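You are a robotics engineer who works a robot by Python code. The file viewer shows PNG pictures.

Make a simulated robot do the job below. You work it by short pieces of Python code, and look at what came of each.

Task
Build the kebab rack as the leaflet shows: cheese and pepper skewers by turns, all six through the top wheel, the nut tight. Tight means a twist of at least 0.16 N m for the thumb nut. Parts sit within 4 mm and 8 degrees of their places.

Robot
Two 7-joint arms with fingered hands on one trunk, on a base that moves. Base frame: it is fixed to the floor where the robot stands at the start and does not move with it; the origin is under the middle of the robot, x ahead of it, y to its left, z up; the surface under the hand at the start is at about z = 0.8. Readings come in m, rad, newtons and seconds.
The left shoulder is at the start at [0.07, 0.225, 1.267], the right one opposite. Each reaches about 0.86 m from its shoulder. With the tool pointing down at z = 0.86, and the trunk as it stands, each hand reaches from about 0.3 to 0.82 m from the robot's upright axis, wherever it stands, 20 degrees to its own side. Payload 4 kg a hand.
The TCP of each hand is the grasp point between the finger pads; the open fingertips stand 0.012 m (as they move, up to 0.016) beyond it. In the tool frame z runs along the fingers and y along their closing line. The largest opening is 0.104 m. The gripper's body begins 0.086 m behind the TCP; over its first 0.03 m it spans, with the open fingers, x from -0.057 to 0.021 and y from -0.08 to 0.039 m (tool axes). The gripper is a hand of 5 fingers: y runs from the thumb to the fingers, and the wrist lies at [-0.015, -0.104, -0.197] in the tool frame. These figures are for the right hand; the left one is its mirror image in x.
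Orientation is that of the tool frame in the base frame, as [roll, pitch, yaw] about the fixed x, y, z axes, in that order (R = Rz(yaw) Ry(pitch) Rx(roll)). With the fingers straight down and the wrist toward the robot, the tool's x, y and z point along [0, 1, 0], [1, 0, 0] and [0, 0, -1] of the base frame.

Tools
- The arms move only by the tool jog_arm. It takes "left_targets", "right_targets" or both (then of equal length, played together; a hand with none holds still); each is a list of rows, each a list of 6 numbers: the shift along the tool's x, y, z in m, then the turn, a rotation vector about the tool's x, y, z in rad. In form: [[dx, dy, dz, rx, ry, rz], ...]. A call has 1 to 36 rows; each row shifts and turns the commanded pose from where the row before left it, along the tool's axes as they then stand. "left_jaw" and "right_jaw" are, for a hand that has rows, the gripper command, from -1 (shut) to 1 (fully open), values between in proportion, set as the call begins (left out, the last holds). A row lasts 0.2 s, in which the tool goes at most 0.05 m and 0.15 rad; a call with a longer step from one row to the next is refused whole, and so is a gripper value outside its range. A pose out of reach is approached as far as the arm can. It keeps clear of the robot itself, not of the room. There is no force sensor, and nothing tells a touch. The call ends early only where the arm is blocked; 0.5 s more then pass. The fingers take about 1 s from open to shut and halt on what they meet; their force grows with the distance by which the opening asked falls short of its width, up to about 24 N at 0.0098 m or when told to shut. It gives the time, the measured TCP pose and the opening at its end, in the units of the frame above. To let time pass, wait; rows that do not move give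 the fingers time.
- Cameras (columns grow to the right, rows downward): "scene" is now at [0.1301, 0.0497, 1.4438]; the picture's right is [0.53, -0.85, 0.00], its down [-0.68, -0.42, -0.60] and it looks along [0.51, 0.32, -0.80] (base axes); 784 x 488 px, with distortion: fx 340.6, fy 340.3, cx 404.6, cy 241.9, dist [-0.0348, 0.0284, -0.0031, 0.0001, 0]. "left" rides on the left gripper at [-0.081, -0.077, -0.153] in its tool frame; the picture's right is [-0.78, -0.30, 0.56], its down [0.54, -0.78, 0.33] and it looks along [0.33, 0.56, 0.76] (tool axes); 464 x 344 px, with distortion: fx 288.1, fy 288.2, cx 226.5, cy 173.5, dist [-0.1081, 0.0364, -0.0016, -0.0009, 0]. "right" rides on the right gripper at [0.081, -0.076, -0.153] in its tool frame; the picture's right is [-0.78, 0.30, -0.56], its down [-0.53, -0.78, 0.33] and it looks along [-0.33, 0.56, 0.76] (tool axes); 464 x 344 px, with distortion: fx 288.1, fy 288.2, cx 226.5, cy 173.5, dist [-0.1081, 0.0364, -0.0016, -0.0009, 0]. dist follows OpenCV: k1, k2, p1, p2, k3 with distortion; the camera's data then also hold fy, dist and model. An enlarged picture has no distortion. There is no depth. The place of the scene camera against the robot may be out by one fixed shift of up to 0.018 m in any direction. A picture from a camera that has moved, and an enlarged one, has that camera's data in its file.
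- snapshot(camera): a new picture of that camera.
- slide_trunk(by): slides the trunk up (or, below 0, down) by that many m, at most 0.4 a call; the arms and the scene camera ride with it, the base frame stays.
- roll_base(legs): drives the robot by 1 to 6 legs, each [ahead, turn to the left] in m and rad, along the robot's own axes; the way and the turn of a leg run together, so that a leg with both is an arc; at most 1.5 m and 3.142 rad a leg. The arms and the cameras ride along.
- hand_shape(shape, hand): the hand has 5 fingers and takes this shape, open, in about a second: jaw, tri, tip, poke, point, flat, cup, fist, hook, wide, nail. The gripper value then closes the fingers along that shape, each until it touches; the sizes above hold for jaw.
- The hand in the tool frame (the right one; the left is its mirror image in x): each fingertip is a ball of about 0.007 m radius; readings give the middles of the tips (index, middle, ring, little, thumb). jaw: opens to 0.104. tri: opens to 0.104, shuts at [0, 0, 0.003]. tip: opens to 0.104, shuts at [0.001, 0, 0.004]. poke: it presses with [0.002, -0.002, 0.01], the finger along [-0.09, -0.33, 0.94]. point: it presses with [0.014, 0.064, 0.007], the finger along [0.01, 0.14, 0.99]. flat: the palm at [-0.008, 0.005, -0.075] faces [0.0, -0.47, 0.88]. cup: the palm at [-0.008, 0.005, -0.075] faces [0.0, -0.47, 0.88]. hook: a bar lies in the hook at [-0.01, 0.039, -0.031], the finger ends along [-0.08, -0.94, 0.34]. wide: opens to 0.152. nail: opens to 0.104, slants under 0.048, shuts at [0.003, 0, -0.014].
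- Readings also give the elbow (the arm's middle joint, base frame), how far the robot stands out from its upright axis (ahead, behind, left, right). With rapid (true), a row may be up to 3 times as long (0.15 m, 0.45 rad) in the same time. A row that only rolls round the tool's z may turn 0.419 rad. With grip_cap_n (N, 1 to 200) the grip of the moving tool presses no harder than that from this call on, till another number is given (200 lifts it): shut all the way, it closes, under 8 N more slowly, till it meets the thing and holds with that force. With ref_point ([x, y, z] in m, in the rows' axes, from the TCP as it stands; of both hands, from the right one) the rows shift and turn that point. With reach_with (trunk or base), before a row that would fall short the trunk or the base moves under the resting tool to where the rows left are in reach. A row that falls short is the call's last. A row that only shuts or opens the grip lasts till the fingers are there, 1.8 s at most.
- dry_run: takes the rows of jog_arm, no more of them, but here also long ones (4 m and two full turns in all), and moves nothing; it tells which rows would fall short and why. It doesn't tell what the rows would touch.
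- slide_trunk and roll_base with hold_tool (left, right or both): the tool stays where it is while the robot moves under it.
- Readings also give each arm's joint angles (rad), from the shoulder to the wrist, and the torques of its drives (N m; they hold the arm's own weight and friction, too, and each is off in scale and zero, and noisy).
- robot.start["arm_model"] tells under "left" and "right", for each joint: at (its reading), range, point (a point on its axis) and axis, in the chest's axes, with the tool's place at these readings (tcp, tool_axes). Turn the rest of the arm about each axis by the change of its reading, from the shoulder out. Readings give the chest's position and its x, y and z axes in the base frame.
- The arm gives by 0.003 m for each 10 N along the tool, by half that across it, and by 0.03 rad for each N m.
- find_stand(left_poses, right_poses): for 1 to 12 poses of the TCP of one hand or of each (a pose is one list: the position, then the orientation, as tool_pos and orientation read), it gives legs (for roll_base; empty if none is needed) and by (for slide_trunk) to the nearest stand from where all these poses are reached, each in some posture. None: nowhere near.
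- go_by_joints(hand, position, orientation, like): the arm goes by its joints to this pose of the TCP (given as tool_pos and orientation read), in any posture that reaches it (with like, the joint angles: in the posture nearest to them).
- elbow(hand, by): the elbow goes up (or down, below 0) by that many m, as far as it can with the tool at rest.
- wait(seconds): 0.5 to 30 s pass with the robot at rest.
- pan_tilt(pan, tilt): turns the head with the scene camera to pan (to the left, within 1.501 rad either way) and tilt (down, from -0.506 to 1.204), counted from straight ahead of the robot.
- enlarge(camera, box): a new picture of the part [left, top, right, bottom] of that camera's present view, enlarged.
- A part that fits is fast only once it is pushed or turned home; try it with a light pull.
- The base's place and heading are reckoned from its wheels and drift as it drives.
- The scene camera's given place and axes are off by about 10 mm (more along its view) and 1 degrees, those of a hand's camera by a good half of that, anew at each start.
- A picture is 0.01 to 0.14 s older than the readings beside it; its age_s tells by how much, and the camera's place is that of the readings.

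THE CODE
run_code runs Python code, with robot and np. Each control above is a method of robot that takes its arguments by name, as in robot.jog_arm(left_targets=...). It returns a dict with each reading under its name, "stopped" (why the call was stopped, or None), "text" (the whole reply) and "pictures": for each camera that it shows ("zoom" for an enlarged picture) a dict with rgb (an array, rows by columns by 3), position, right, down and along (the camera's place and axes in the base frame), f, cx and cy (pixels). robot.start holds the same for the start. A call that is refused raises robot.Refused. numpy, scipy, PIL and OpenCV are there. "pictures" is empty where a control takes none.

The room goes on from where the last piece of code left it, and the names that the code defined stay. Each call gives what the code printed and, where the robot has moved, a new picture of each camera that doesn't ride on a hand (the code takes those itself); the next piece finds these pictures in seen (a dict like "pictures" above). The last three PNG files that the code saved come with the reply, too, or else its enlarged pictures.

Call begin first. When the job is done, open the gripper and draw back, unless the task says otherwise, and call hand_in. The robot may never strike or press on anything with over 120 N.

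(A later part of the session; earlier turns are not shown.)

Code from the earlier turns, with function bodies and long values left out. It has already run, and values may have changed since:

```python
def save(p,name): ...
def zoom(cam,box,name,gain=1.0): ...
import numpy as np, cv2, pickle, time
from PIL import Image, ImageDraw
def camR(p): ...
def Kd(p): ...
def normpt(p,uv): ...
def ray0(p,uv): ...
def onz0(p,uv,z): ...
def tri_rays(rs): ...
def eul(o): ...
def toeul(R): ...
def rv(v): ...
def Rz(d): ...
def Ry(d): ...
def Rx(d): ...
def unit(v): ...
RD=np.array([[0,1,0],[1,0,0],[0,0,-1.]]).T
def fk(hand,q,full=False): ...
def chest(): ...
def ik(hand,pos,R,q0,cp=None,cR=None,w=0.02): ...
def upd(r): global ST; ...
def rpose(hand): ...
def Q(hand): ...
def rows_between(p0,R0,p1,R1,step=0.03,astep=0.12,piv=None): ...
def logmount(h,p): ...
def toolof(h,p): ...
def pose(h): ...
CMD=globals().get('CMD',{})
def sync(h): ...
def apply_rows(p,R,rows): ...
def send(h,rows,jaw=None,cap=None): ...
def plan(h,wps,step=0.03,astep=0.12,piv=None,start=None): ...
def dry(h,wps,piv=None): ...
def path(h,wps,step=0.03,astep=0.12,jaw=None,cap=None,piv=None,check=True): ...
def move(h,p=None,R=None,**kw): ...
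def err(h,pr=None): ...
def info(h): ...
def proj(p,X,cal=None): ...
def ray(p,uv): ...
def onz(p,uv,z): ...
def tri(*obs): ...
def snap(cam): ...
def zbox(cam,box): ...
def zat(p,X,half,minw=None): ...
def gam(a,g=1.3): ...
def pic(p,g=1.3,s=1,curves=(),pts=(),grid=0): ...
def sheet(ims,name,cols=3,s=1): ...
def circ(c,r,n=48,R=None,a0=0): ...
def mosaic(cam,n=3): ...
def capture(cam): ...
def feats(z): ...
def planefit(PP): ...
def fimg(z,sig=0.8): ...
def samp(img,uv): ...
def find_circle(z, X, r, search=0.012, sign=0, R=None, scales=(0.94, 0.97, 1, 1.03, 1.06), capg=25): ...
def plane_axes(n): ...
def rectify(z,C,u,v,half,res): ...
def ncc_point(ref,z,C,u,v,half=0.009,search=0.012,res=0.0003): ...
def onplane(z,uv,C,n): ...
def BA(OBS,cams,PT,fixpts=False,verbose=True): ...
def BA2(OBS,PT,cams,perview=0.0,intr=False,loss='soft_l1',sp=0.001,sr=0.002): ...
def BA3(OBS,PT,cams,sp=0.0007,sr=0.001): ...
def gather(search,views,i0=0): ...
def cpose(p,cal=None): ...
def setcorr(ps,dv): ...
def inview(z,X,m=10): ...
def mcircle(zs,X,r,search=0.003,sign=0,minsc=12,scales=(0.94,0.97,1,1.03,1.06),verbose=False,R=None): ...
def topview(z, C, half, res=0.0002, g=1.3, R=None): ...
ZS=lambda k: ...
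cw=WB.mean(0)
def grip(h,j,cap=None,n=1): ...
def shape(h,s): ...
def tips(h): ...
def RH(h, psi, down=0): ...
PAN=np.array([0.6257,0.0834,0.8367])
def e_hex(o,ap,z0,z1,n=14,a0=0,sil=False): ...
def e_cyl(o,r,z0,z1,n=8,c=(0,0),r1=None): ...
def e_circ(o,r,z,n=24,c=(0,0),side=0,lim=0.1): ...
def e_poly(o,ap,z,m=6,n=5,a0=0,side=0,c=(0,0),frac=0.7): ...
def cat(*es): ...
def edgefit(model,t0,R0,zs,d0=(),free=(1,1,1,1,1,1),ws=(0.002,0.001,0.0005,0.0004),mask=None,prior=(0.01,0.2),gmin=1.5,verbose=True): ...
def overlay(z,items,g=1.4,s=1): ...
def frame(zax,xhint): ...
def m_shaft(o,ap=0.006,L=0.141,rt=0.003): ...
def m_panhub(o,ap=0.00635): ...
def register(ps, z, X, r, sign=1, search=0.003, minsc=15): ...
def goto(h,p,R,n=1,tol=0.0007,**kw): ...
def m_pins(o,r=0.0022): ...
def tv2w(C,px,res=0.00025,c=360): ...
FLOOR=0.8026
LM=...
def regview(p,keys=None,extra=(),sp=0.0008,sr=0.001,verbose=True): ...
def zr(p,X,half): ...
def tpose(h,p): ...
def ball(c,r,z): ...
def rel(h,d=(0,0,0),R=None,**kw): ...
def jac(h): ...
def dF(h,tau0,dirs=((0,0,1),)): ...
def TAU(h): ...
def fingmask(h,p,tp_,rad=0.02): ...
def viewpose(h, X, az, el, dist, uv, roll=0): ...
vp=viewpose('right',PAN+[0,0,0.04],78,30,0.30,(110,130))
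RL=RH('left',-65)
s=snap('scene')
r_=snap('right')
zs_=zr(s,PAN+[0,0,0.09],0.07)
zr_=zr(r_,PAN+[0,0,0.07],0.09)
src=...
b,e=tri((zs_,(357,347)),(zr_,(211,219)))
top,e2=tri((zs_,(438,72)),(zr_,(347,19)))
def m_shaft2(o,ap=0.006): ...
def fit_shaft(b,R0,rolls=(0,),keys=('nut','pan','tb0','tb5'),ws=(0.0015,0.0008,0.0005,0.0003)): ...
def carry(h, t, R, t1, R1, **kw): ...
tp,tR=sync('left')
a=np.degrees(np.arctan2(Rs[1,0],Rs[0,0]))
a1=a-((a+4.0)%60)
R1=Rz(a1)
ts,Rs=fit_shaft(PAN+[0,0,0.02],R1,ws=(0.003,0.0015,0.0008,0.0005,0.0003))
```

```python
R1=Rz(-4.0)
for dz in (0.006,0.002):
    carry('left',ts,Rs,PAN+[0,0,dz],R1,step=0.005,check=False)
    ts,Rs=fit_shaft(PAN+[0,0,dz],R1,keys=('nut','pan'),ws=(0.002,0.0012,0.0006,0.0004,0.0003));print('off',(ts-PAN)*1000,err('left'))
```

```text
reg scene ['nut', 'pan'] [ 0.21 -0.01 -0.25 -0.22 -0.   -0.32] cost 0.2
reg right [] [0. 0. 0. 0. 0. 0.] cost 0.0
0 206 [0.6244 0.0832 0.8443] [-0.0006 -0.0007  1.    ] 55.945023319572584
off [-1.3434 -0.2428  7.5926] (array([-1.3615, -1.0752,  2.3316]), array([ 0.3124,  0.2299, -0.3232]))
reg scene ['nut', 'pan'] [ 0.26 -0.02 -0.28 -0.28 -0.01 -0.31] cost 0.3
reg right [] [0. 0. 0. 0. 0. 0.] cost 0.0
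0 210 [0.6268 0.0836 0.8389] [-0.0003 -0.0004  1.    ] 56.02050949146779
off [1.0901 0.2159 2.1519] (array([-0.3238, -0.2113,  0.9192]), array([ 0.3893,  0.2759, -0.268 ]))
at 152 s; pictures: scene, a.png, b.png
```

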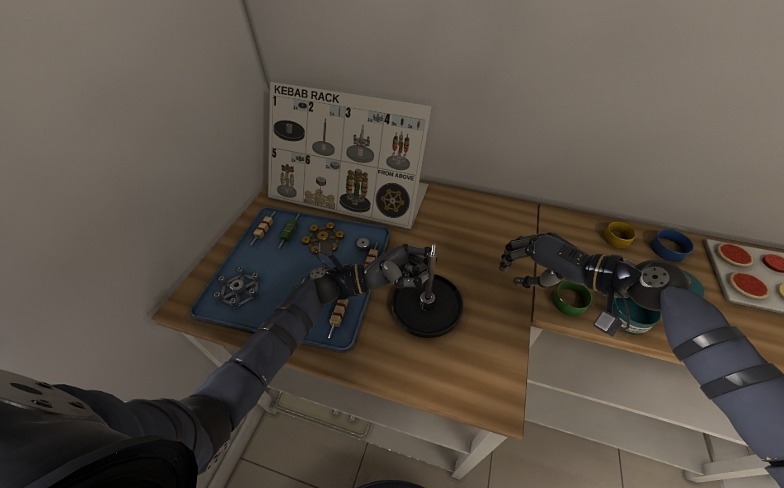

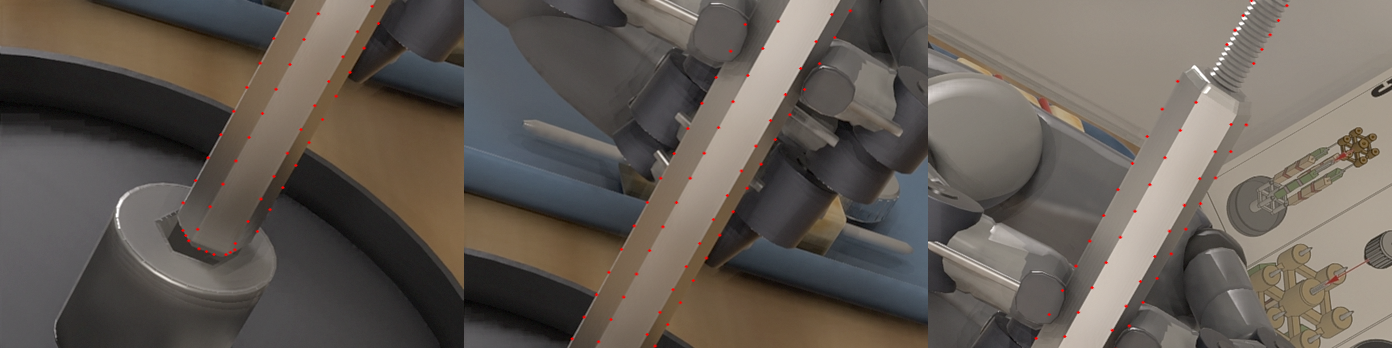

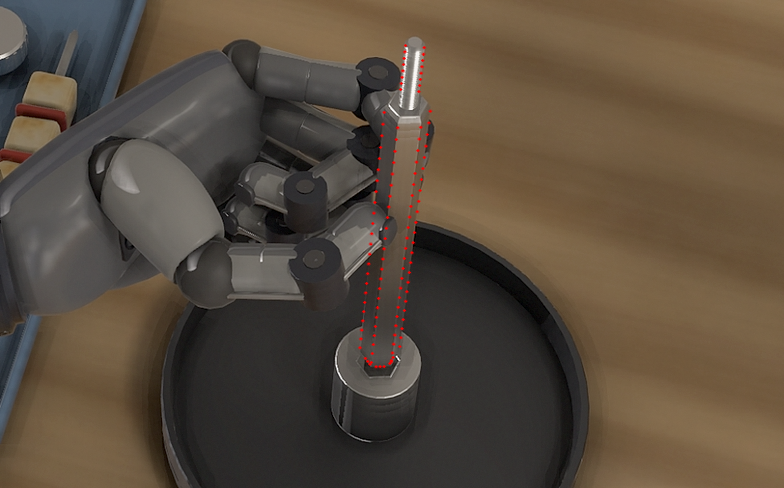

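```python
DVR=np.array([0.04,-1.5,-0.12,0.57,-0.53,-1.06])/1000
def m_hub(o): return cat(e_circ(o,0.015,0,36,side=-1,lim=-0.3),e_cyl(o,0.015,-0.022,-0.003,8))
def fit_shaft(b,R0,ws=(0.0015,0.0008,0.0005,0.0003),model=None,free=(1,1,1,1,1,1)):
    model=model or m_shaft2
    s=snap('scene');r_=snap('right');regview(s,('nut','pan'),verbose=False);r_['dv']=DVR;setcorr([r_],DVR);u=R0[:,2]
    zs=[zr(s,b+u*0.07,0.06)]+[zr(r_,b+u*k,0.03) for k in (0.005,0.06,0.12)];zs=[z for z in zs if z is not None]
    t,R,_=edgefit(model,b,R0,zs,ws=ws,verbose=False,free=free,mask=lambda z,P,Pl:P[:,2]>PAN[2]+0.0005);n=FITN
    h,_,_=edgefit(m_hub,PAN,np.eye(3),zs[:2],ws=(0.001,0.0005,0.0003),free=(1,1,0,0,0,0),verbose=False)
    print(n,'shaft-hub',((t-h)*1000).round(2),'hub',((h-PAN)*1000).round(2),R[:,2],np.degrees(np.arctan2(R[1,0],R[0,0]))%60)
    sheet([overlay(z,[(model,t,R),(m_hub,h,np.eye(3))]) for z in zs[1:]],'a.png',3);Image.fromarray(overlay(zs[0],[(model,t,R),(m_hub,h,np.eye(3))])).save('b.png')
    return t,R,h
ts,Rs,hb=fit_shaft(ts,Rs)
```

```text
187 shaft-hub [1.8  0.36 0.87] hub [0.16 0.06 0.  ] [-0.0009 -0.0004  1.    ] 55.67654561954663
at 152 s; pictures: a.png, b.png
```

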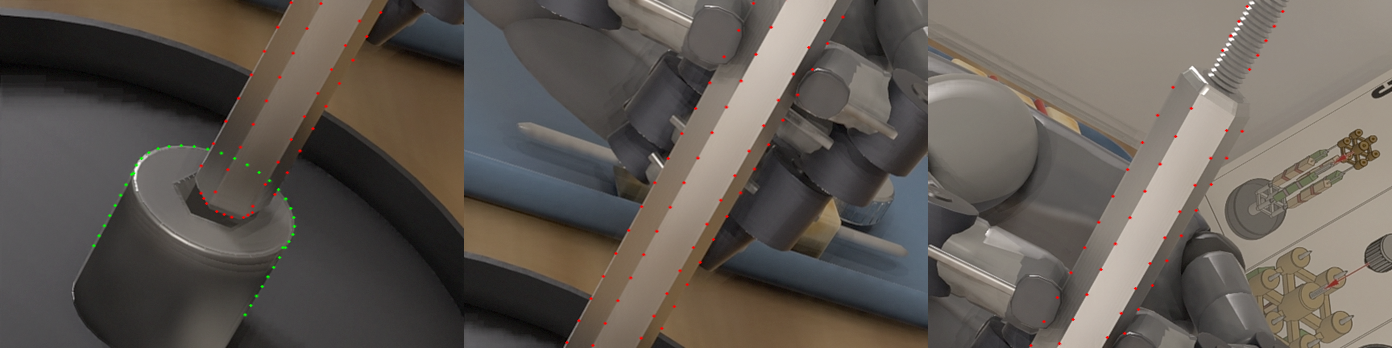

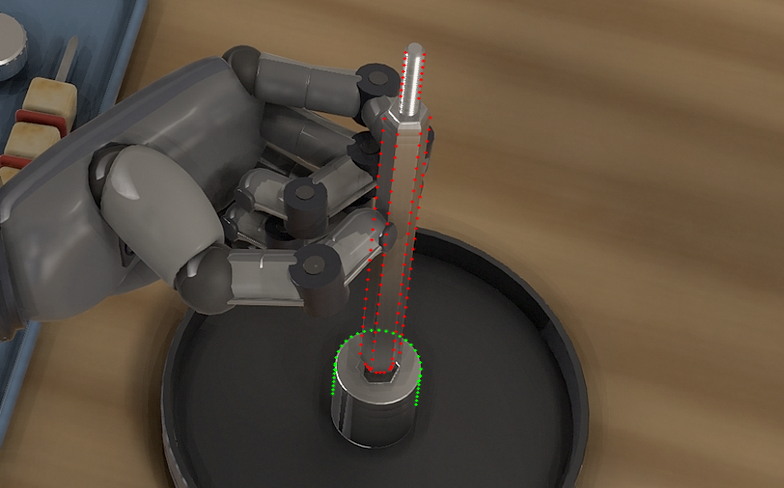

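```python
for i in range(5):
    d=hb+[0,0,0.0012]-ts
    if np.linalg.norm(d[:2])<0.0004: break
    rel('left',d*0.7);print('cmd',(d*700).round(2),err('left')[0].round(2))
    ts,Rs,hb=fit_shaft(ts+d*0.7,Rs)
```

```text
cmd [-1.26 -0.25  0.23] [-1.62 -1.28  2.15]
192 shaft-hub [ 0.61 -0.35  0.99] hub [0.15 0.06 0.  ] [-0.0008 -0.0011  1.    ] 55.665156887251825
cmd [-0.42  0.24  0.15] [-1.18 -1.49  1.93]
187 shaft-hub [ 0.49 -0.28  0.99] hub [0.17 0.07 0.  ] [-0.0004 -0.0015  1.    ] 55.628841262045256
cmd [-0.34  0.19  0.14] [-0.01 -0.17  1.42]
180 shaft-hub [-0.61  0.47  0.59] hub [0.16 0.05 0.  ] [-0.0003 -0.0016  1.    ] 55.57580701861633
cmd [ 0.43 -0.33  0.43] [-1.72 -0.63 -0.55]
188 shaft-hub [-0.17  0.42  1.41] hub [0.17 0.07 0.  ] [-0.0008 -0.0012  1.    ] 55.66597260674744
cmd [ 0.12 -0.3  -0.15] [-1.72 -0.32 -0.32]
191 shaft-hub [-0.11  0.45  1.48] hub [0.17 0.08 0.  ] [-0.0008 -0.0017  1.    ] 55.62425507759381
at 154 s; pictures: scene, a.png, b.png
```

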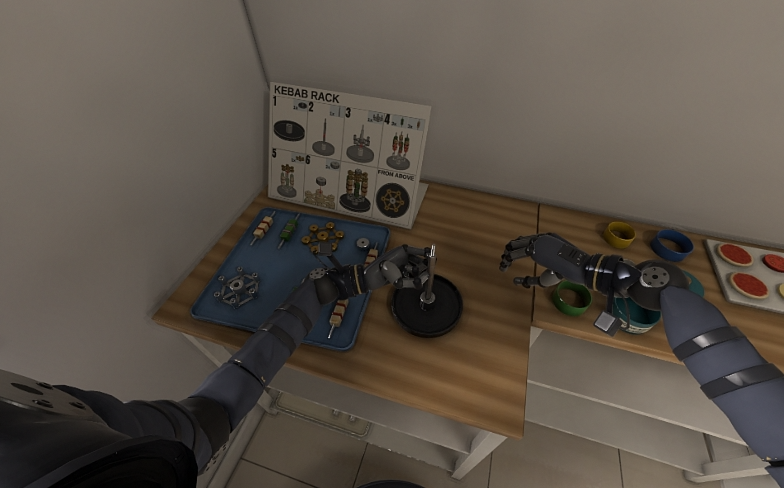

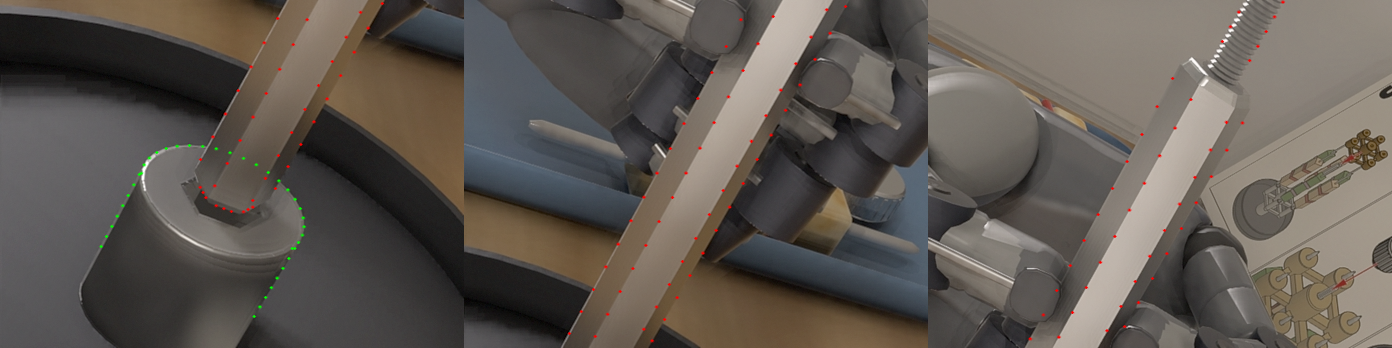

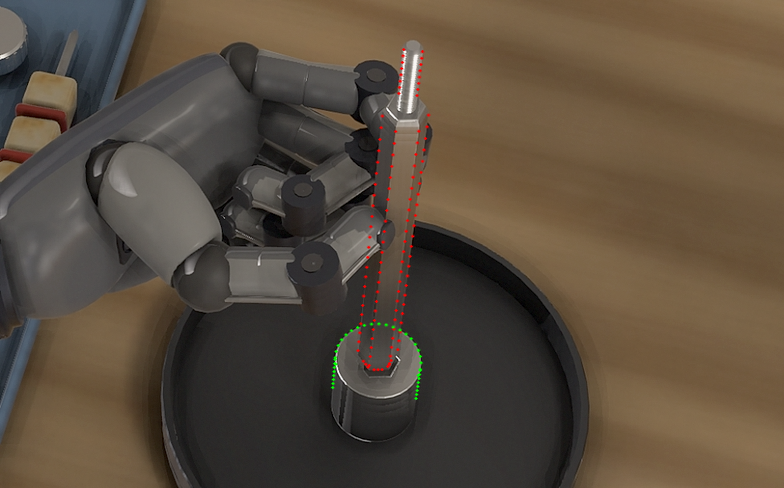

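```python
def m_shaft3(o):
    return cat(m_shaft(o,0.006,0.141,0.0027),e_poly(o,0.0048,0.141,side=0,n=3,frac=0.5),e_circ(o,0.0022,0.1695,12,side=-1))
tau0=TAU('left')
for i in range(5):
    rel('left',[0,0,-0.002]);f=dF('left',tau0)[0];print(i,round(f,1),err('left')[0].round(1),ST['left_width'])
    ts,Rs,hb=fit_shaft(ts+[0,0,-0.002],Rs,model=m_shaft3,ws=(0.002,0.001,0.0005,0.0003))
    if f>4: break
```

```text
0 -0.1 [-1.5 -0.7  1.1] 0.0057
188 shaft-hub [-0.79  0.24 -1.13] hub [0.27 0.04 0.  ] [-0.0007 -0.0013  1.    ] 55.61524002029095
1 -0.3 [-1.3  0.4  2.4] 0.0057
185 shaft-hub [-0.18  0.45 -3.92] hub [ 0.19 -0.01  0.  ] [-0.0012 -0.0024  1.    ] 55.70768309598298
2 -0.5 [-1.7 -0.2  0.7] 0.0057
182 shaft-hub [ 0.01  0.31 -5.65] hub [0.23 0.08 0.  ] [-0.0006  0.0003  1.    ] 55.76921662832409
3 -0.3 [-2.   0.5 -0. ] 0.0057
184 shaft-hub [-0.33 -0.   -7.77] hub [ 0.15 -0.04  0.  ] [-0.0038  0.0005  1.    ] 55.57806334668316
4 -0.1 [-2.  -0.   1.9] 0.0057
175 shaft-hub [-0.08  0.34 -9.34] hub [ 0.15 -0.03  0.  ] [-0.0045 -0.0023  1.    ] 55.54625773084358
at 157 s; pictures: scene, a.png, b.png
```

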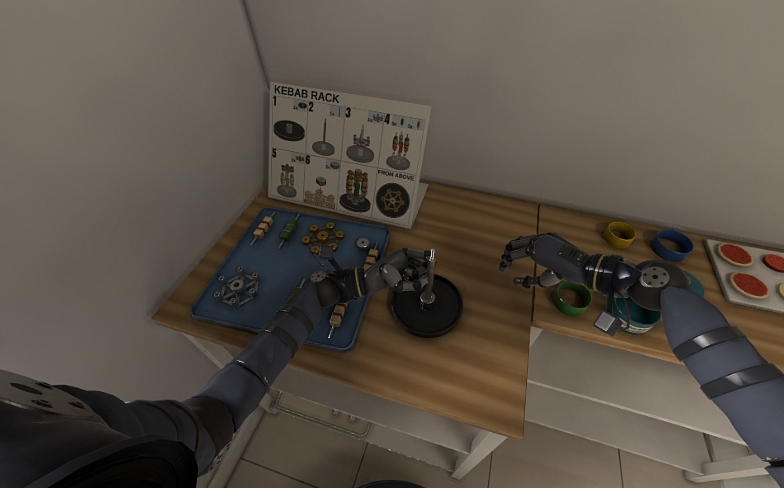

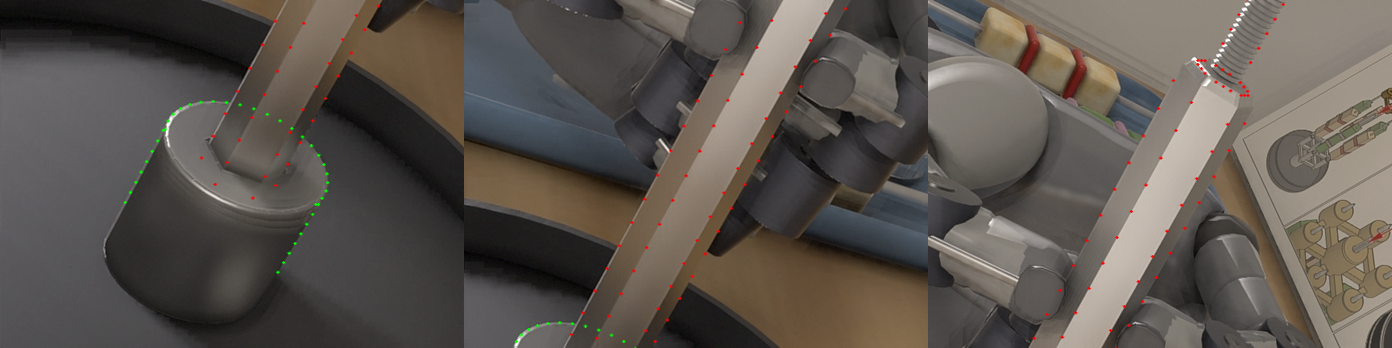

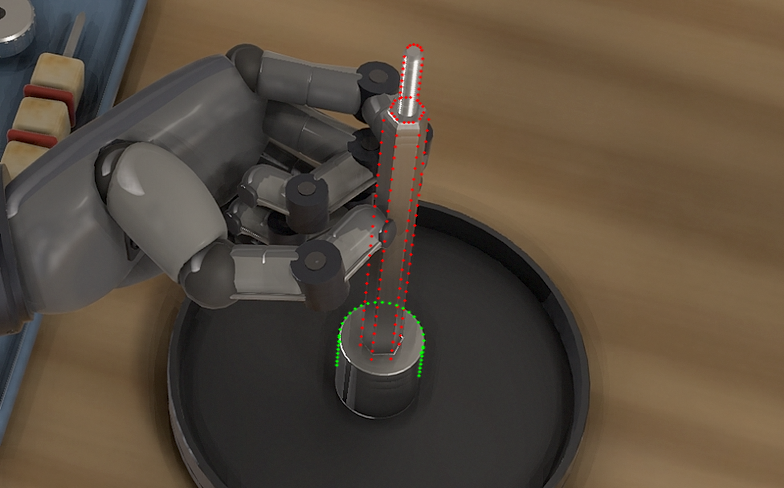

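```python
rel('left',[0,0,-0.003]);print(dF('left',tau0))
grip('left',-1,cap=1,n=3);grip('left',-0.5,cap=12,n=2)
s=snap('scene');r_=snap('right');regview(s,('nut','pan'));r_['dv']=DVR;setcorr([r_],DVR)
za=zr(s,PAN+[0,0,0.06],0.06);zb=zr(r_,PAN+[0,0,0.11],0.04);zc=zr(r_,PAN+[0,0,0.0],0.04)
ax=np.array([PAN+[0,0,k] for k in np.arange(0.09,0.161,0.01)])
sheet([pic(zb,s=1.5,pts=ax),pic(zc,s=1.5)],'a.png');Image.fromarray(pic(za,pts=ax)).save('b.png')
```

```text
[-0.2922]
reg scene ['nut', 'pan'] [ 0.23  0.02 -0.25 -0.21 -0.01 -0.27] cost 0.2
at 160 s; pictures: scene, a.png, b.png
```

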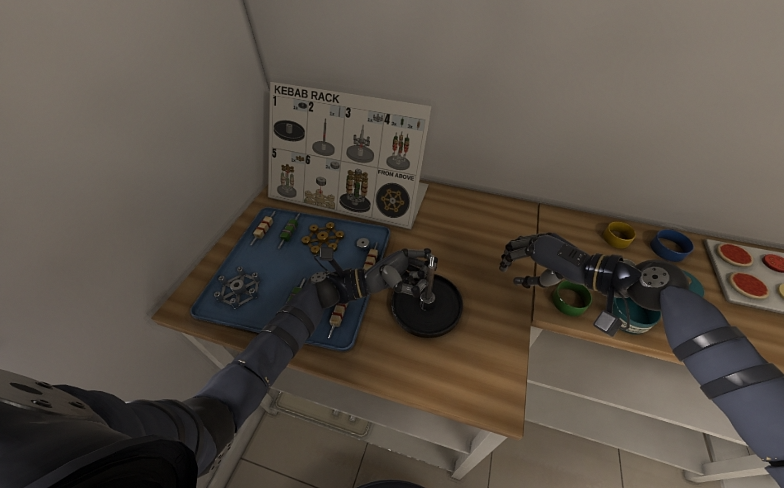

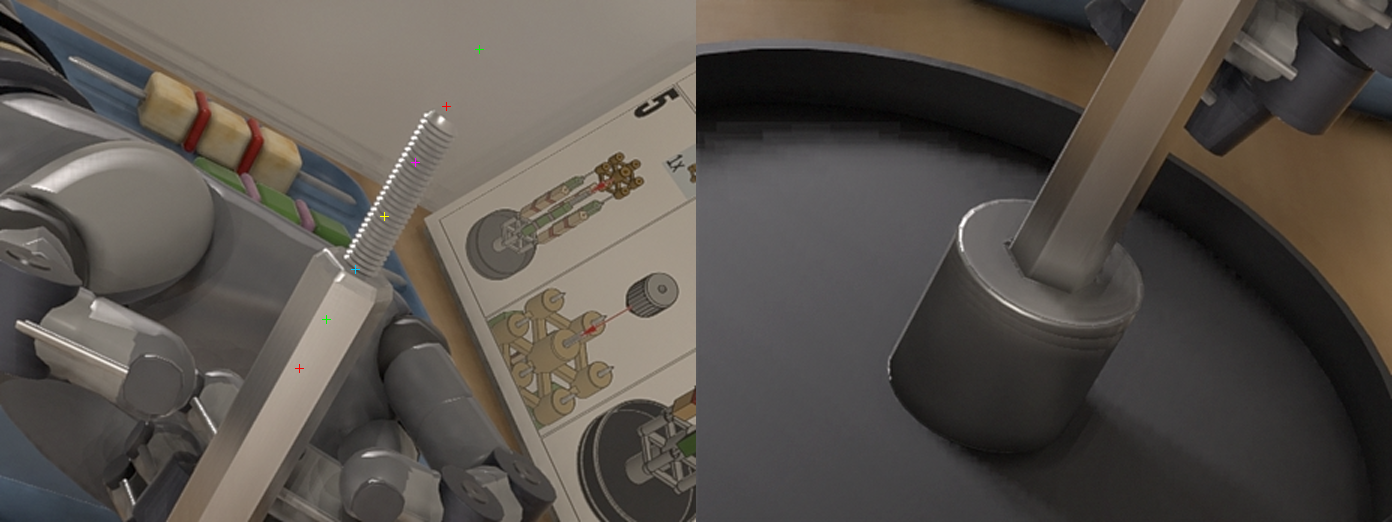

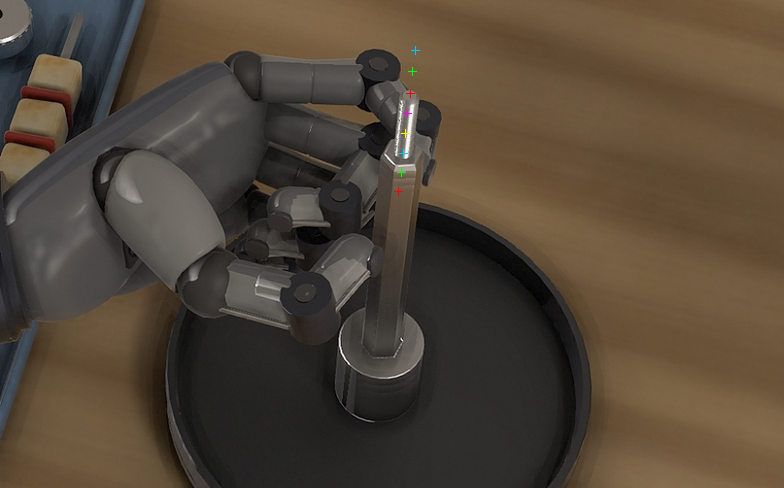

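```python
sync('left');tp,tR=CMD['left']
RL=RH('left',-80,15)
path('left',[(tp+[0,0.03,0.012],None),(np.r_[PAN[:2],0.93]-RL[:,2]*0.06,RL)],step=0.015)
shape('left','tri');grip('left',-0.3);sync('left')
goto('left',np.r_[PAN[:2],0.922]-RL[:,2]*0.002,RL,step=0.015);info('left')
def look(X,half_s=0.05,half_r=0.04):
    s=snap('scene');r_=snap('right');regview(s,('nut','pan'),verbose=False);r_['dv']=DVR;setcorr([r_],DVR)
    return zr(s,X,half_s),zr(r_,X,half_r)
za,zb=look(PAN+[0,0,0.11])
grip('left',-1,cap=15,n=2);print(ST['left_width']);tau0=TAU('left')
for i in range(3):
    rel('left',[0,0,-0.002]);f=dF('left',tau0)[0];print(i,round(f,1),err('left')[0].round(1),ST['left_width'])
    if f>10: break
zc,zd=look(PAN+[0,0,0.11])
rel('left',[0,0,0.002*(i+1)]);grip('left',-0.3,n=2)
ze,zf=look(PAN+[0,0,0.11])
sheet([pic(z,pts=ax) for z in (zb,zd,zf)],'a.png');Image.fromarray(pic(zc,pts=ax)).save('b.png')
```

```text
left pos [0.6259 0.0845 0.9228] err mm [ 0.56 -0.76  0.29] deg [0.08 0.1  0.15] w 0.0372 elbow [0.1891, 0.3339, 0.9768] q [-0.04  0.52 -0.23  1.74  1.61 -0.5   0.24] chest [0.1109, -0.0502, 1.2645] out [0.637, 0.27, 0.458, 0.449]
0.0065
0 2.9 [ 1.6 -0.7  0.8] 0.0064
1 4.7 [ 0.7 -2.4  3.8] 0.0063
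2 4.3 [ 1.1 -2.4  1.9] 0.0061
at 173 s; pictures: scene, a.png, b.png
```

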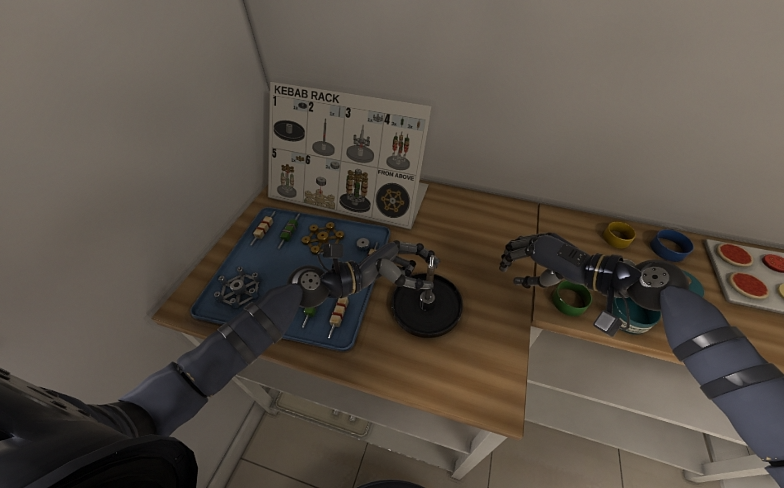

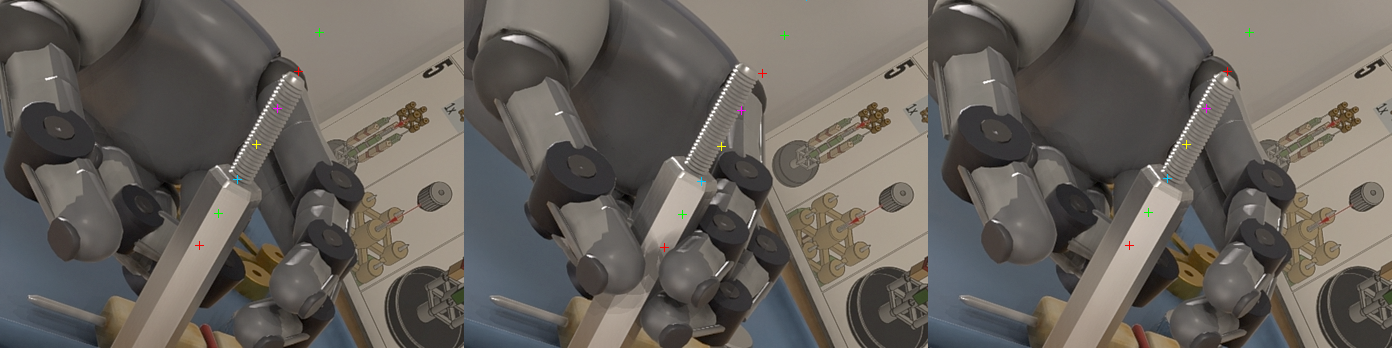

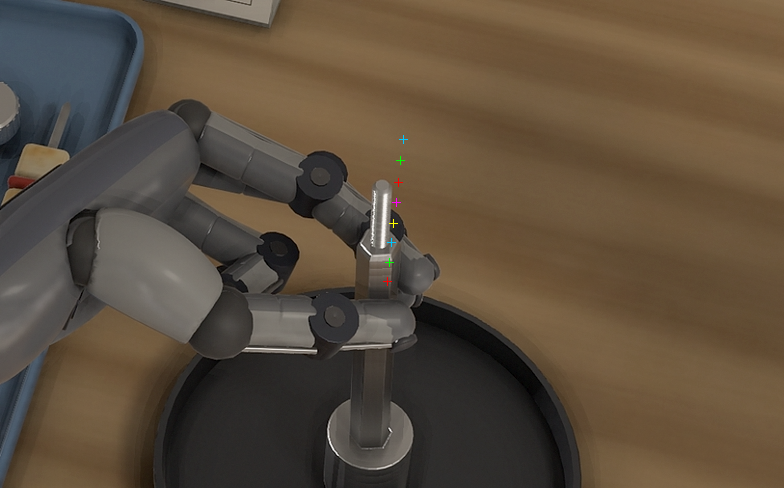

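```python
sync('left');tp,tR=CMD['left']
path('left',[(tp-tR[:,2]*0.06+[0,0,0.01],None),([0.58,0.27,1.0],RH('left',-70,45))],step=0.02)
shape('left','tip');grip('left',-0.1,cap=200);sync('left')
s=snap('scene');regview(s,['nut','tb0','tb4','tb5']);r_=snap('right');regview(r_,['nut','tb0','tb4','tb5'])
zs=[zr(s,PAN+[0,0,0.05],0.06)]+[zr(r_,PAN+[0,0,k],0.03) for k in (0.0,0.06,0.12)]
hb,_,_=edgefit(m_hub,PAN,np.eye(3),zs[:2],ws=(0.002,0.001,0.0005,0.0003),free=(1,1,0,0,0,0));print(hb,(hb-PAN)*1000)
ts,Rs,_=edgefit(m_shaft3,hb-[0,0,0.031],Rz(-4),zs,mask=lambda z,P,Pl:P[:,2]>PAN[2]+0.001);print(ts,Rs[:,2],np.degrees(np.arctan2(Rs[1,0],Rs[0,0])))
zw_=zr(s,cw,0.06)
def m_wheel(o,hexa=True):
    es=[e_circ(o,0.0135,0.023,30,side=-1,lim=-0.2),e_poly(o,0.00635,0.023,a0=0)]
    for k in range(6):
        a=np.radians(30+60*k);c=(0.042*np.cos(a),0.042*np.sin(a))
        es+=[e_circ(o,0.006,0.024,14,c=c,side=-1,lim=-0.3),e_cyl(o,0.006,0.008,0.022,4,c=c)]
    return cat(*es)
tw,Rw,_=edgefit(m_wheel,[cw[0],cw[1],FLOOR],Rz(1.2),[zw_]+ZS('wheel')[-3:],free=(1,1,1,0,0,1));print(tw,np.degrees(toeul(Rw)))
sheet([overlay(z,[(m_shaft3,ts,Rs),(m_hub,hb,np.eye(3))]) for z in zs[1:]],'a.png');Image.fromarray(overlay(zw_,[(m_wheel,tw,Rw)])).save('b.png')
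```

```text
reg scene ['nut', 'tb0', 'tb4', 'tb5'] [ 0.01 -0.29  0.05 -0.14 -0.04 -0.17] cost 0.3
reg right ['nut', 'tb0', 'tb5'] [-0.   -0.18 -0.36 -0.04 -0.02 -0.63] cost 0.6
edgefit [('scene', 34, 32, 0.08), ('right', 32, 17, 0.2)]
[0.6258 0.0838 0.8367] [0.1302 0.4237 0.    ]
edgefit [('scene', 115, 87, 0.09), ('right', 30, 28, 0.04), ('right', 56, 54, 0.04), ('right', 55, 41, 0.09)]
[0.6257 0.0837 0.806 ] [ 0.0021 -0.0011  1.    ] -4.1674354692719655
edgefit [('scene', 143, 102, 0.18), ('right', 147, 78, 0.11), ('right', 146, 82, 0.12), ('scene', 143, 105, 0.18)]
[0.4901 0.4802 0.8021] [0.     0.     1.2052]
at 179 s; pictures: scene, a.png, b.png
```

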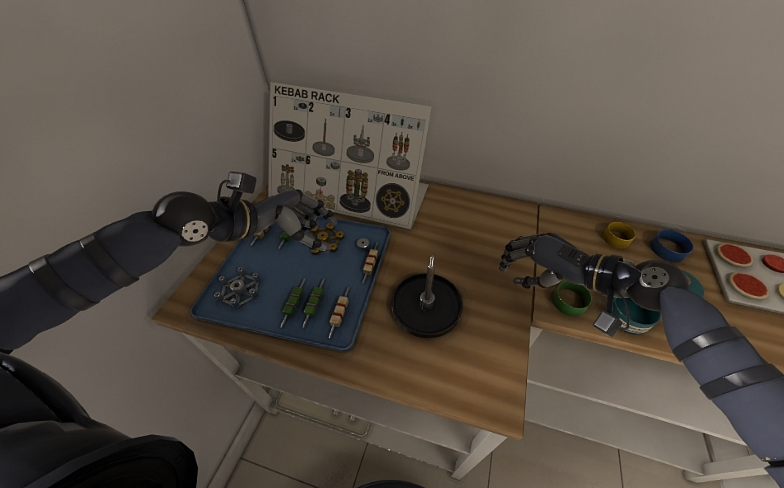

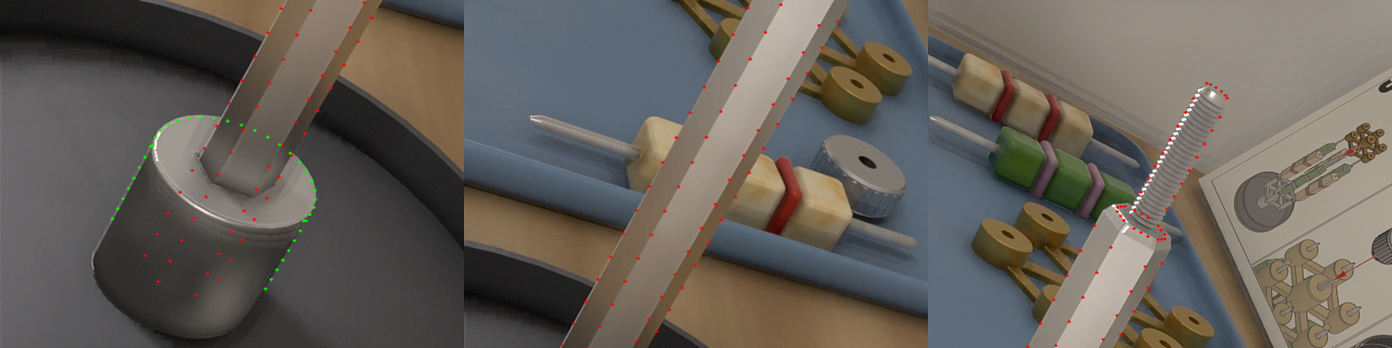

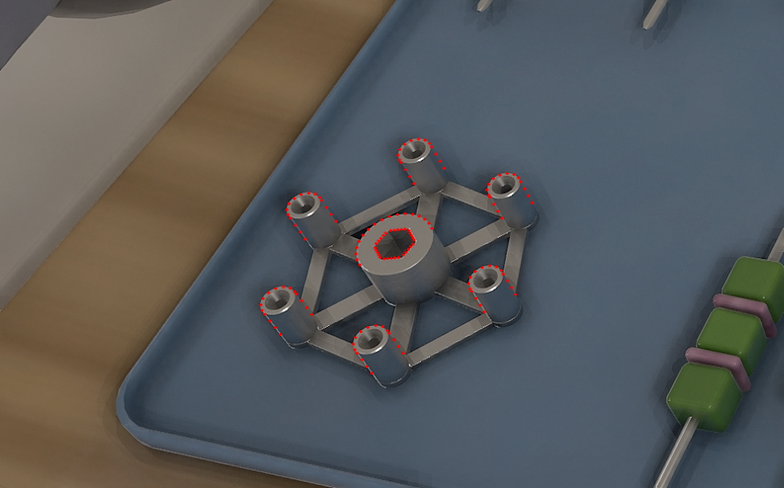

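```python
PAN=np.array([0.6257,0.0837,0.8367]);LM['pan']=(PAN,0.015,1,0.025)
Rg=Rz(64.2)@RD@Ry(-30);G=np.array([tw[0],tw[1],FLOOR+0.018]);mid=np.array([0,0,0.0035])
tg=G-Rg@mid
wps=[([0.54,0.38,0.98],Rz(30)@RD@Ry(-10)),(tg+[0,0,0.10],Rg)]
print(dry('left',wps+[(tg,Rg)]).split('\n')[0]);print(ik('left',tg,Rg,Q('left'))[3])
path('left',wps[:1]);info('left');path('left',wps[1:]);info('left')
grip('left',-0.2);goto('left',tg+[0,0,0.03],Rg,step=0.015);info('left')
p=snap('left');tp,tR=toolof('left',p);z=zat(p,G,0.06)
t2,R2,_=edgefit(m_wheel,tw,Rw,[z],free=(1,1,0,0,0,1));print((t2-tw)*1000,np.degrees(toeul(R2)))
s=snap('scene');regview(s,['nut','tb0','tb4','tb5']);z2=zr(s,G,0.08)
sheet([overlay(z,[(m_wheel,t2,R2)],s=1.5),overlay(z2,[(m_wheel,tw,Rw)])],'a.png')
```

```text
every row is in reach
[[0.18   0.1046 1.268 ]
 [0.18   0.1746 1.268 ]
 [0.1348 0.2239 1.195 ]
 [0.0466 0.3471 1.0195]
 [0.1387 0.3835 0.9984]
 [0.3426 0.4356 0.9869]
 [0.3768 0.4558 0.9489]]
left pos [0.5389 0.3809 0.9807] err mm [-1.06  0.94  0.71] deg [ 0.33  0.12 -0.  ] w 0.0452 elbow [0.1356, 0.4862, 1.1641] q [-0.57  1.21  0.43  2.2   0.75 -1.14  1.12] chest [0.1105, -0.0502, 1.2679] out [0.637, 0.27, 0.613, 0.449]
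left pos [0.4873 0.4818 0.9239] err mm [-1.31  0.79  0.24] deg [ 0.23  0.07 -0.43] w 0.0452 elbow [0.0327, 0.3913, 1.0635] q [-0.69  0.69  0.65  2.09  0.51 -0.96  1.31] chest [0.1104, -0.0502, 1.2674] out [0.637, 0.27, 0.598, 0.449]
left pos [0.4885 0.4805 0.8544] err mm [-0.04 -0.52  0.82] deg [0.15 0.11 0.33] w 0.0424 elbow [0.0416, 0.3701, 1.0403] q [-0.62  0.6   0.5   1.94  0.38 -0.81  1.3 ] chest [0.1104, -0.0504, 1.2678] out [0.637, 0.27, 0.597, 0.449]
edgefit [('left', 121, 76, 0.13)]
[ 1.3595 -0.2827  0.    ] [0.     0.     1.1683]
reg scene ['nut', 'tb0', 'tb4', 'tb5'] [ 0.03 -0.31  0.1  -0.22 -0.01  0.1 ] cost 0.6
at 185 s; pictures: scene, a.png
```

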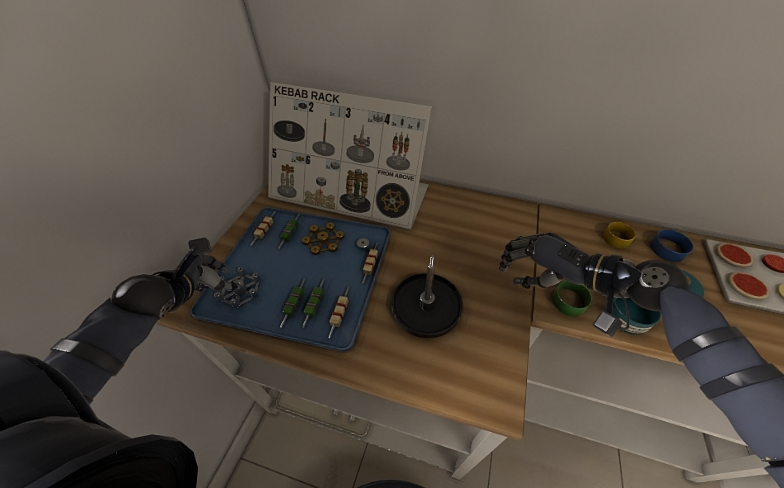

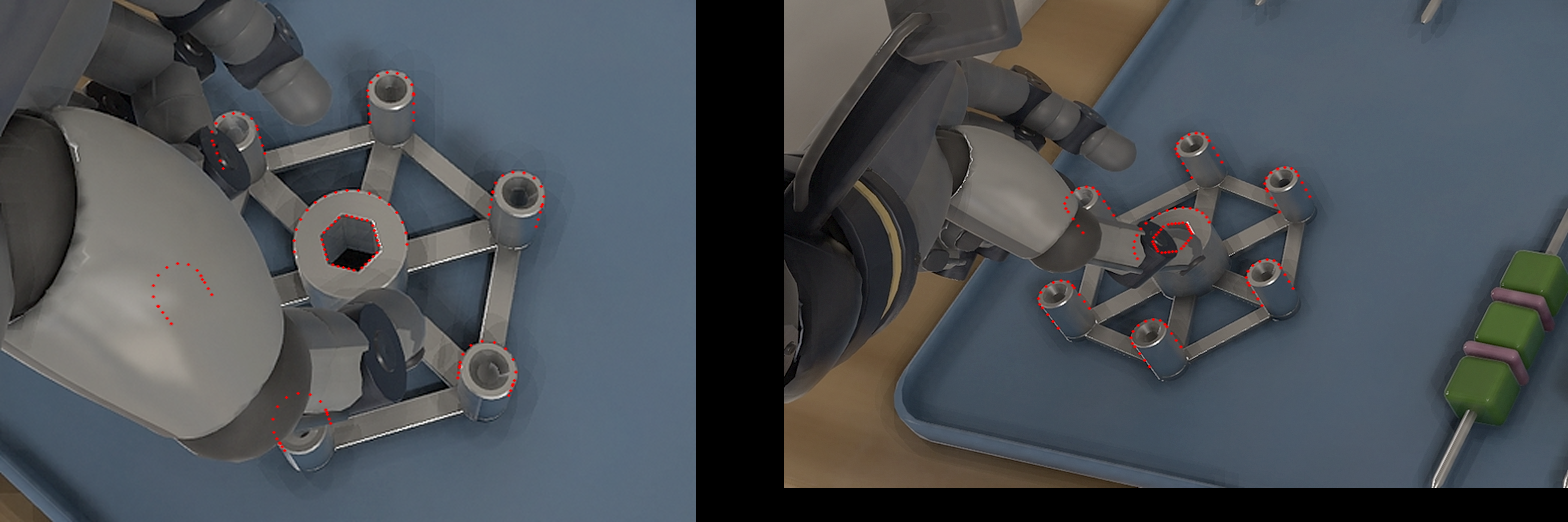

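```python
G=np.array([t2[0],t2[1],FLOOR+0.018]);tg=G-Rg@mid
sync('left');move('left',tg+[0,0,0.012],Rg,step=0.01,check=False);tau0=TAU('left')
move('left',tg,Rg,step=0.004,check=False);print(dF('left',tau0));info('left')
p=snap('left');tp,tR=toolof('left',p);z=zat(p,G,0.06)
t3,R3,_=edgefit(m_wheel,t2,R2,[z],free=(1,1,1,1,1,1));print('hub in tool',tR.T@(t3+R3@[0,0,0.018]-tp),np.degrees(toeul(R3)),tips('left')[[0,4]])
sheet([overlay(z,[(m_wheel,t3,R3)],s=1.5)],'a.png')
```

```text
[0.1367]
left pos [0.4895 0.4813 0.8222] err mm [-0.43  0.58 -1.47] deg [ 0.17  0.12 -0.01] w 0.0424 elbow [0.0454, 0.3629, 1.0285] q [-0.58  0.58  0.45  1.85  0.35 -0.74  1.27] chest [0.1104, -0.0502, 1.2678] out [0.637, 0.27, 0.598, 0.449]
edgefit [('left', 118, 103, 0.08)]
hub in tool [-0.0003 -0.0006  0.0017] [ 0.3658 -0.6278  1.3443] [[ 0.0001  0.0278  0.004 ]
 [ 0.0001 -0.0295  0.0031]]
at 187 s; pictures: scene, a.png
```

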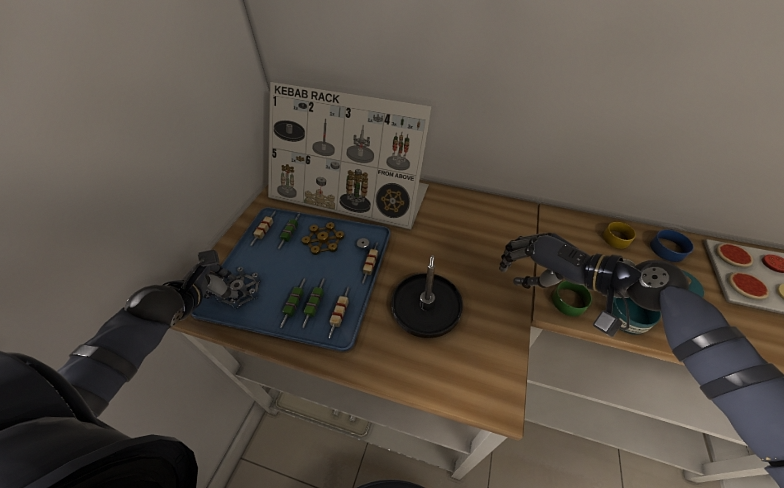

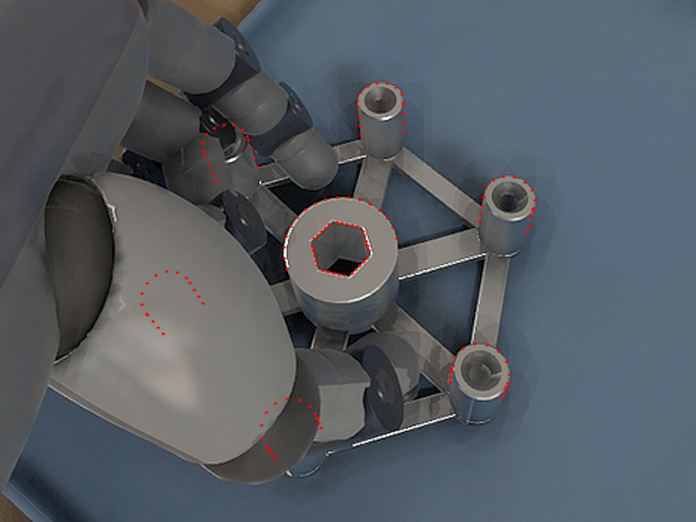

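```python
def inhand(h,model,tl,Rl,half=0.06,off=(0,0,0.02),**kw):
    p=snap(h);tp,tR=toolof(h,p);z=zat(p,tp+tR@(tl+Rl@np.array(off)),half)
    t,R,_=edgefit(model,tp+tR@tl,tR@Rl,[z],**kw)
    return tR.T@(t-tp),tR.T@R,t,R,overlay(z,[(model,t,R)],s=1.5)
tl,Rl=tR.T@(t3-tp),tR.T@R3
grip('left',-1,cap=10,n=3);print(ST['left_width'],tips('left')[[0,4]])
tl,Rl,t,R,im1=inhand('left',m_wheel,tl,Rl);print(tl,np.degrees(toeul(R)))
rel('left',[0,0,0.03],step=0.008);print(ST['left_width'],tips('left')[[0,4]])
tl,Rl,t,R,im2=inhand('left',m_wheel,tl,Rl);print(tl,t,np.degrees(toeul(R)))
sheet([im1,im2],'a.png')
```

```text
0.0204 [[-0.0014  0.0091  0.0025]
 [-0.0007 -0.01    0.0013]]
edgefit [('left', 64, 33, 0.18)]
[0.0101 0.0008 0.0175] [4.4417 0.8654 1.0738]
0.0 [[-0.0022  0.0037  0.004 ]
 [ 0.0005 -0.0042  0.0035]]
edgefit [('left', 49, 20, 0.25)]
[ 0.0058 -0.0064  0.0084] [0.4876 0.4768 0.8419] [-0.8037  7.7869  1.6179]
at 191 s; pictures: scene, a.png
```

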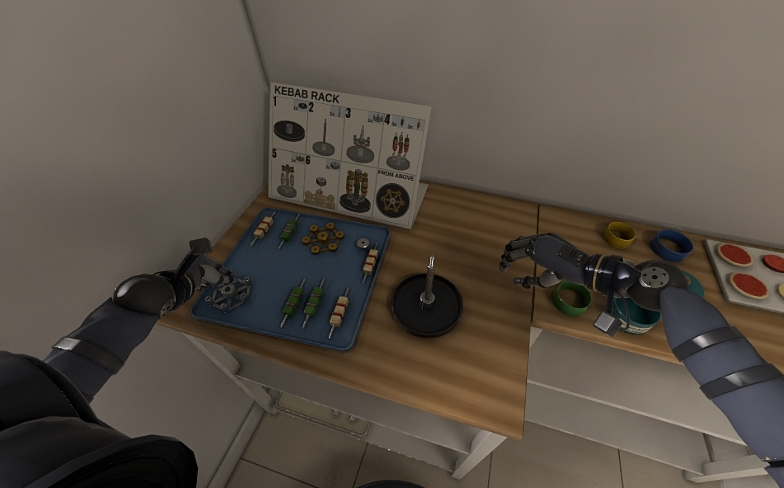

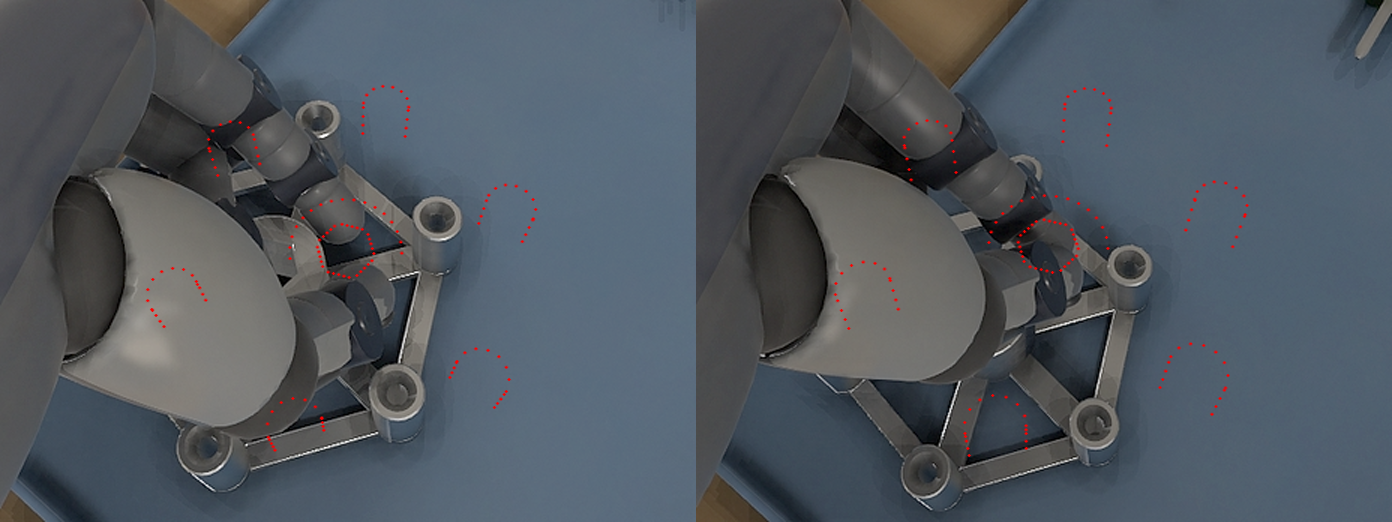

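```python
grip('left',-0.2,cap=200);rel('left',[0,0,0.02]);sync('left')
s=snap('scene');regview(s,['nut','tb0','tb4','tb5']);z2=zr(s,G,0.08)
def search_pose(model,t,R,z,span=0.03,step=0.002,yaws=(0,),axes=None):
    im=fimg(z,1.5);gx=cv2.Sobel(im,cv2.CV_32F,1,0,ksize=3)/8;gy=cv2.Sobel(im,cv2.CV_32F,0,1,ksize=3)/8
    g=np.arange(-span,span+1e-9,step);D=np.array([[a,b,0] for a in g for b in g]);best=(-1,)
    if axes is not None: D=D[:,:2]@np.array(axes)
    for y in yaws:
        Ry_=R@Rz(y);P,T,Vv=model(Ry_.T@(cpose(z)[0]-t));P=P[Vv]@Ry_.T+t;T=T[Vv]@Ry_.T
        tt=proj(z,P+T*2e-4)-proj(z,P);N=np.c_[tt[:,1],-tt[:,0]];N/=np.linalg.norm(N,axis=1)[:,None]+1e-12
        uv=proj(z,(P[None]+D[:,None]).reshape(-1,3)).reshape(len(D),len(P),2);uv=np.clip(uv,-5,3000)
        v=np.linalg.norm(samp(gx,uv)*N[None,:,0:1]+samp(gy,uv)*N[None,:,1:2],axis=2);sc=np.tanh(v/8).mean(1);i=sc.argmax()
        if sc[i]>best[0]: best=(sc[i],t+D[i],Ry_)
    return best
sc,t,R=search_pose(m_wheel,tw,Rw,z2,0.03,0.001,range(-12,13,3));print(sc,t)
tw,Rw,_=edgefit(m_wheel,t,R,[z2],free=(1,1,0,0,0,1),ws=(0.001,0.0006,0.0004));print(tw,np.degrees(toeul(Rw)))
Image.fromarray(overlay(z2,[(m_wheel,tw,Rw)])).save('a.png')
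```

```text
reg scene ['nut', 'tb0', 'tb4', 'tb5'] [ 0.02 -0.33  0.1  -0.2  -0.03  0.07] cost 0.5
0.7213688600680714 [0.4741 0.4912 0.8021]
edgefit [('scene', 129, 77, 0.13)]
[0.4735 0.4907 0.8021] [0.     0.     0.7367]
at 195 s; pictures: scene, a.png
```

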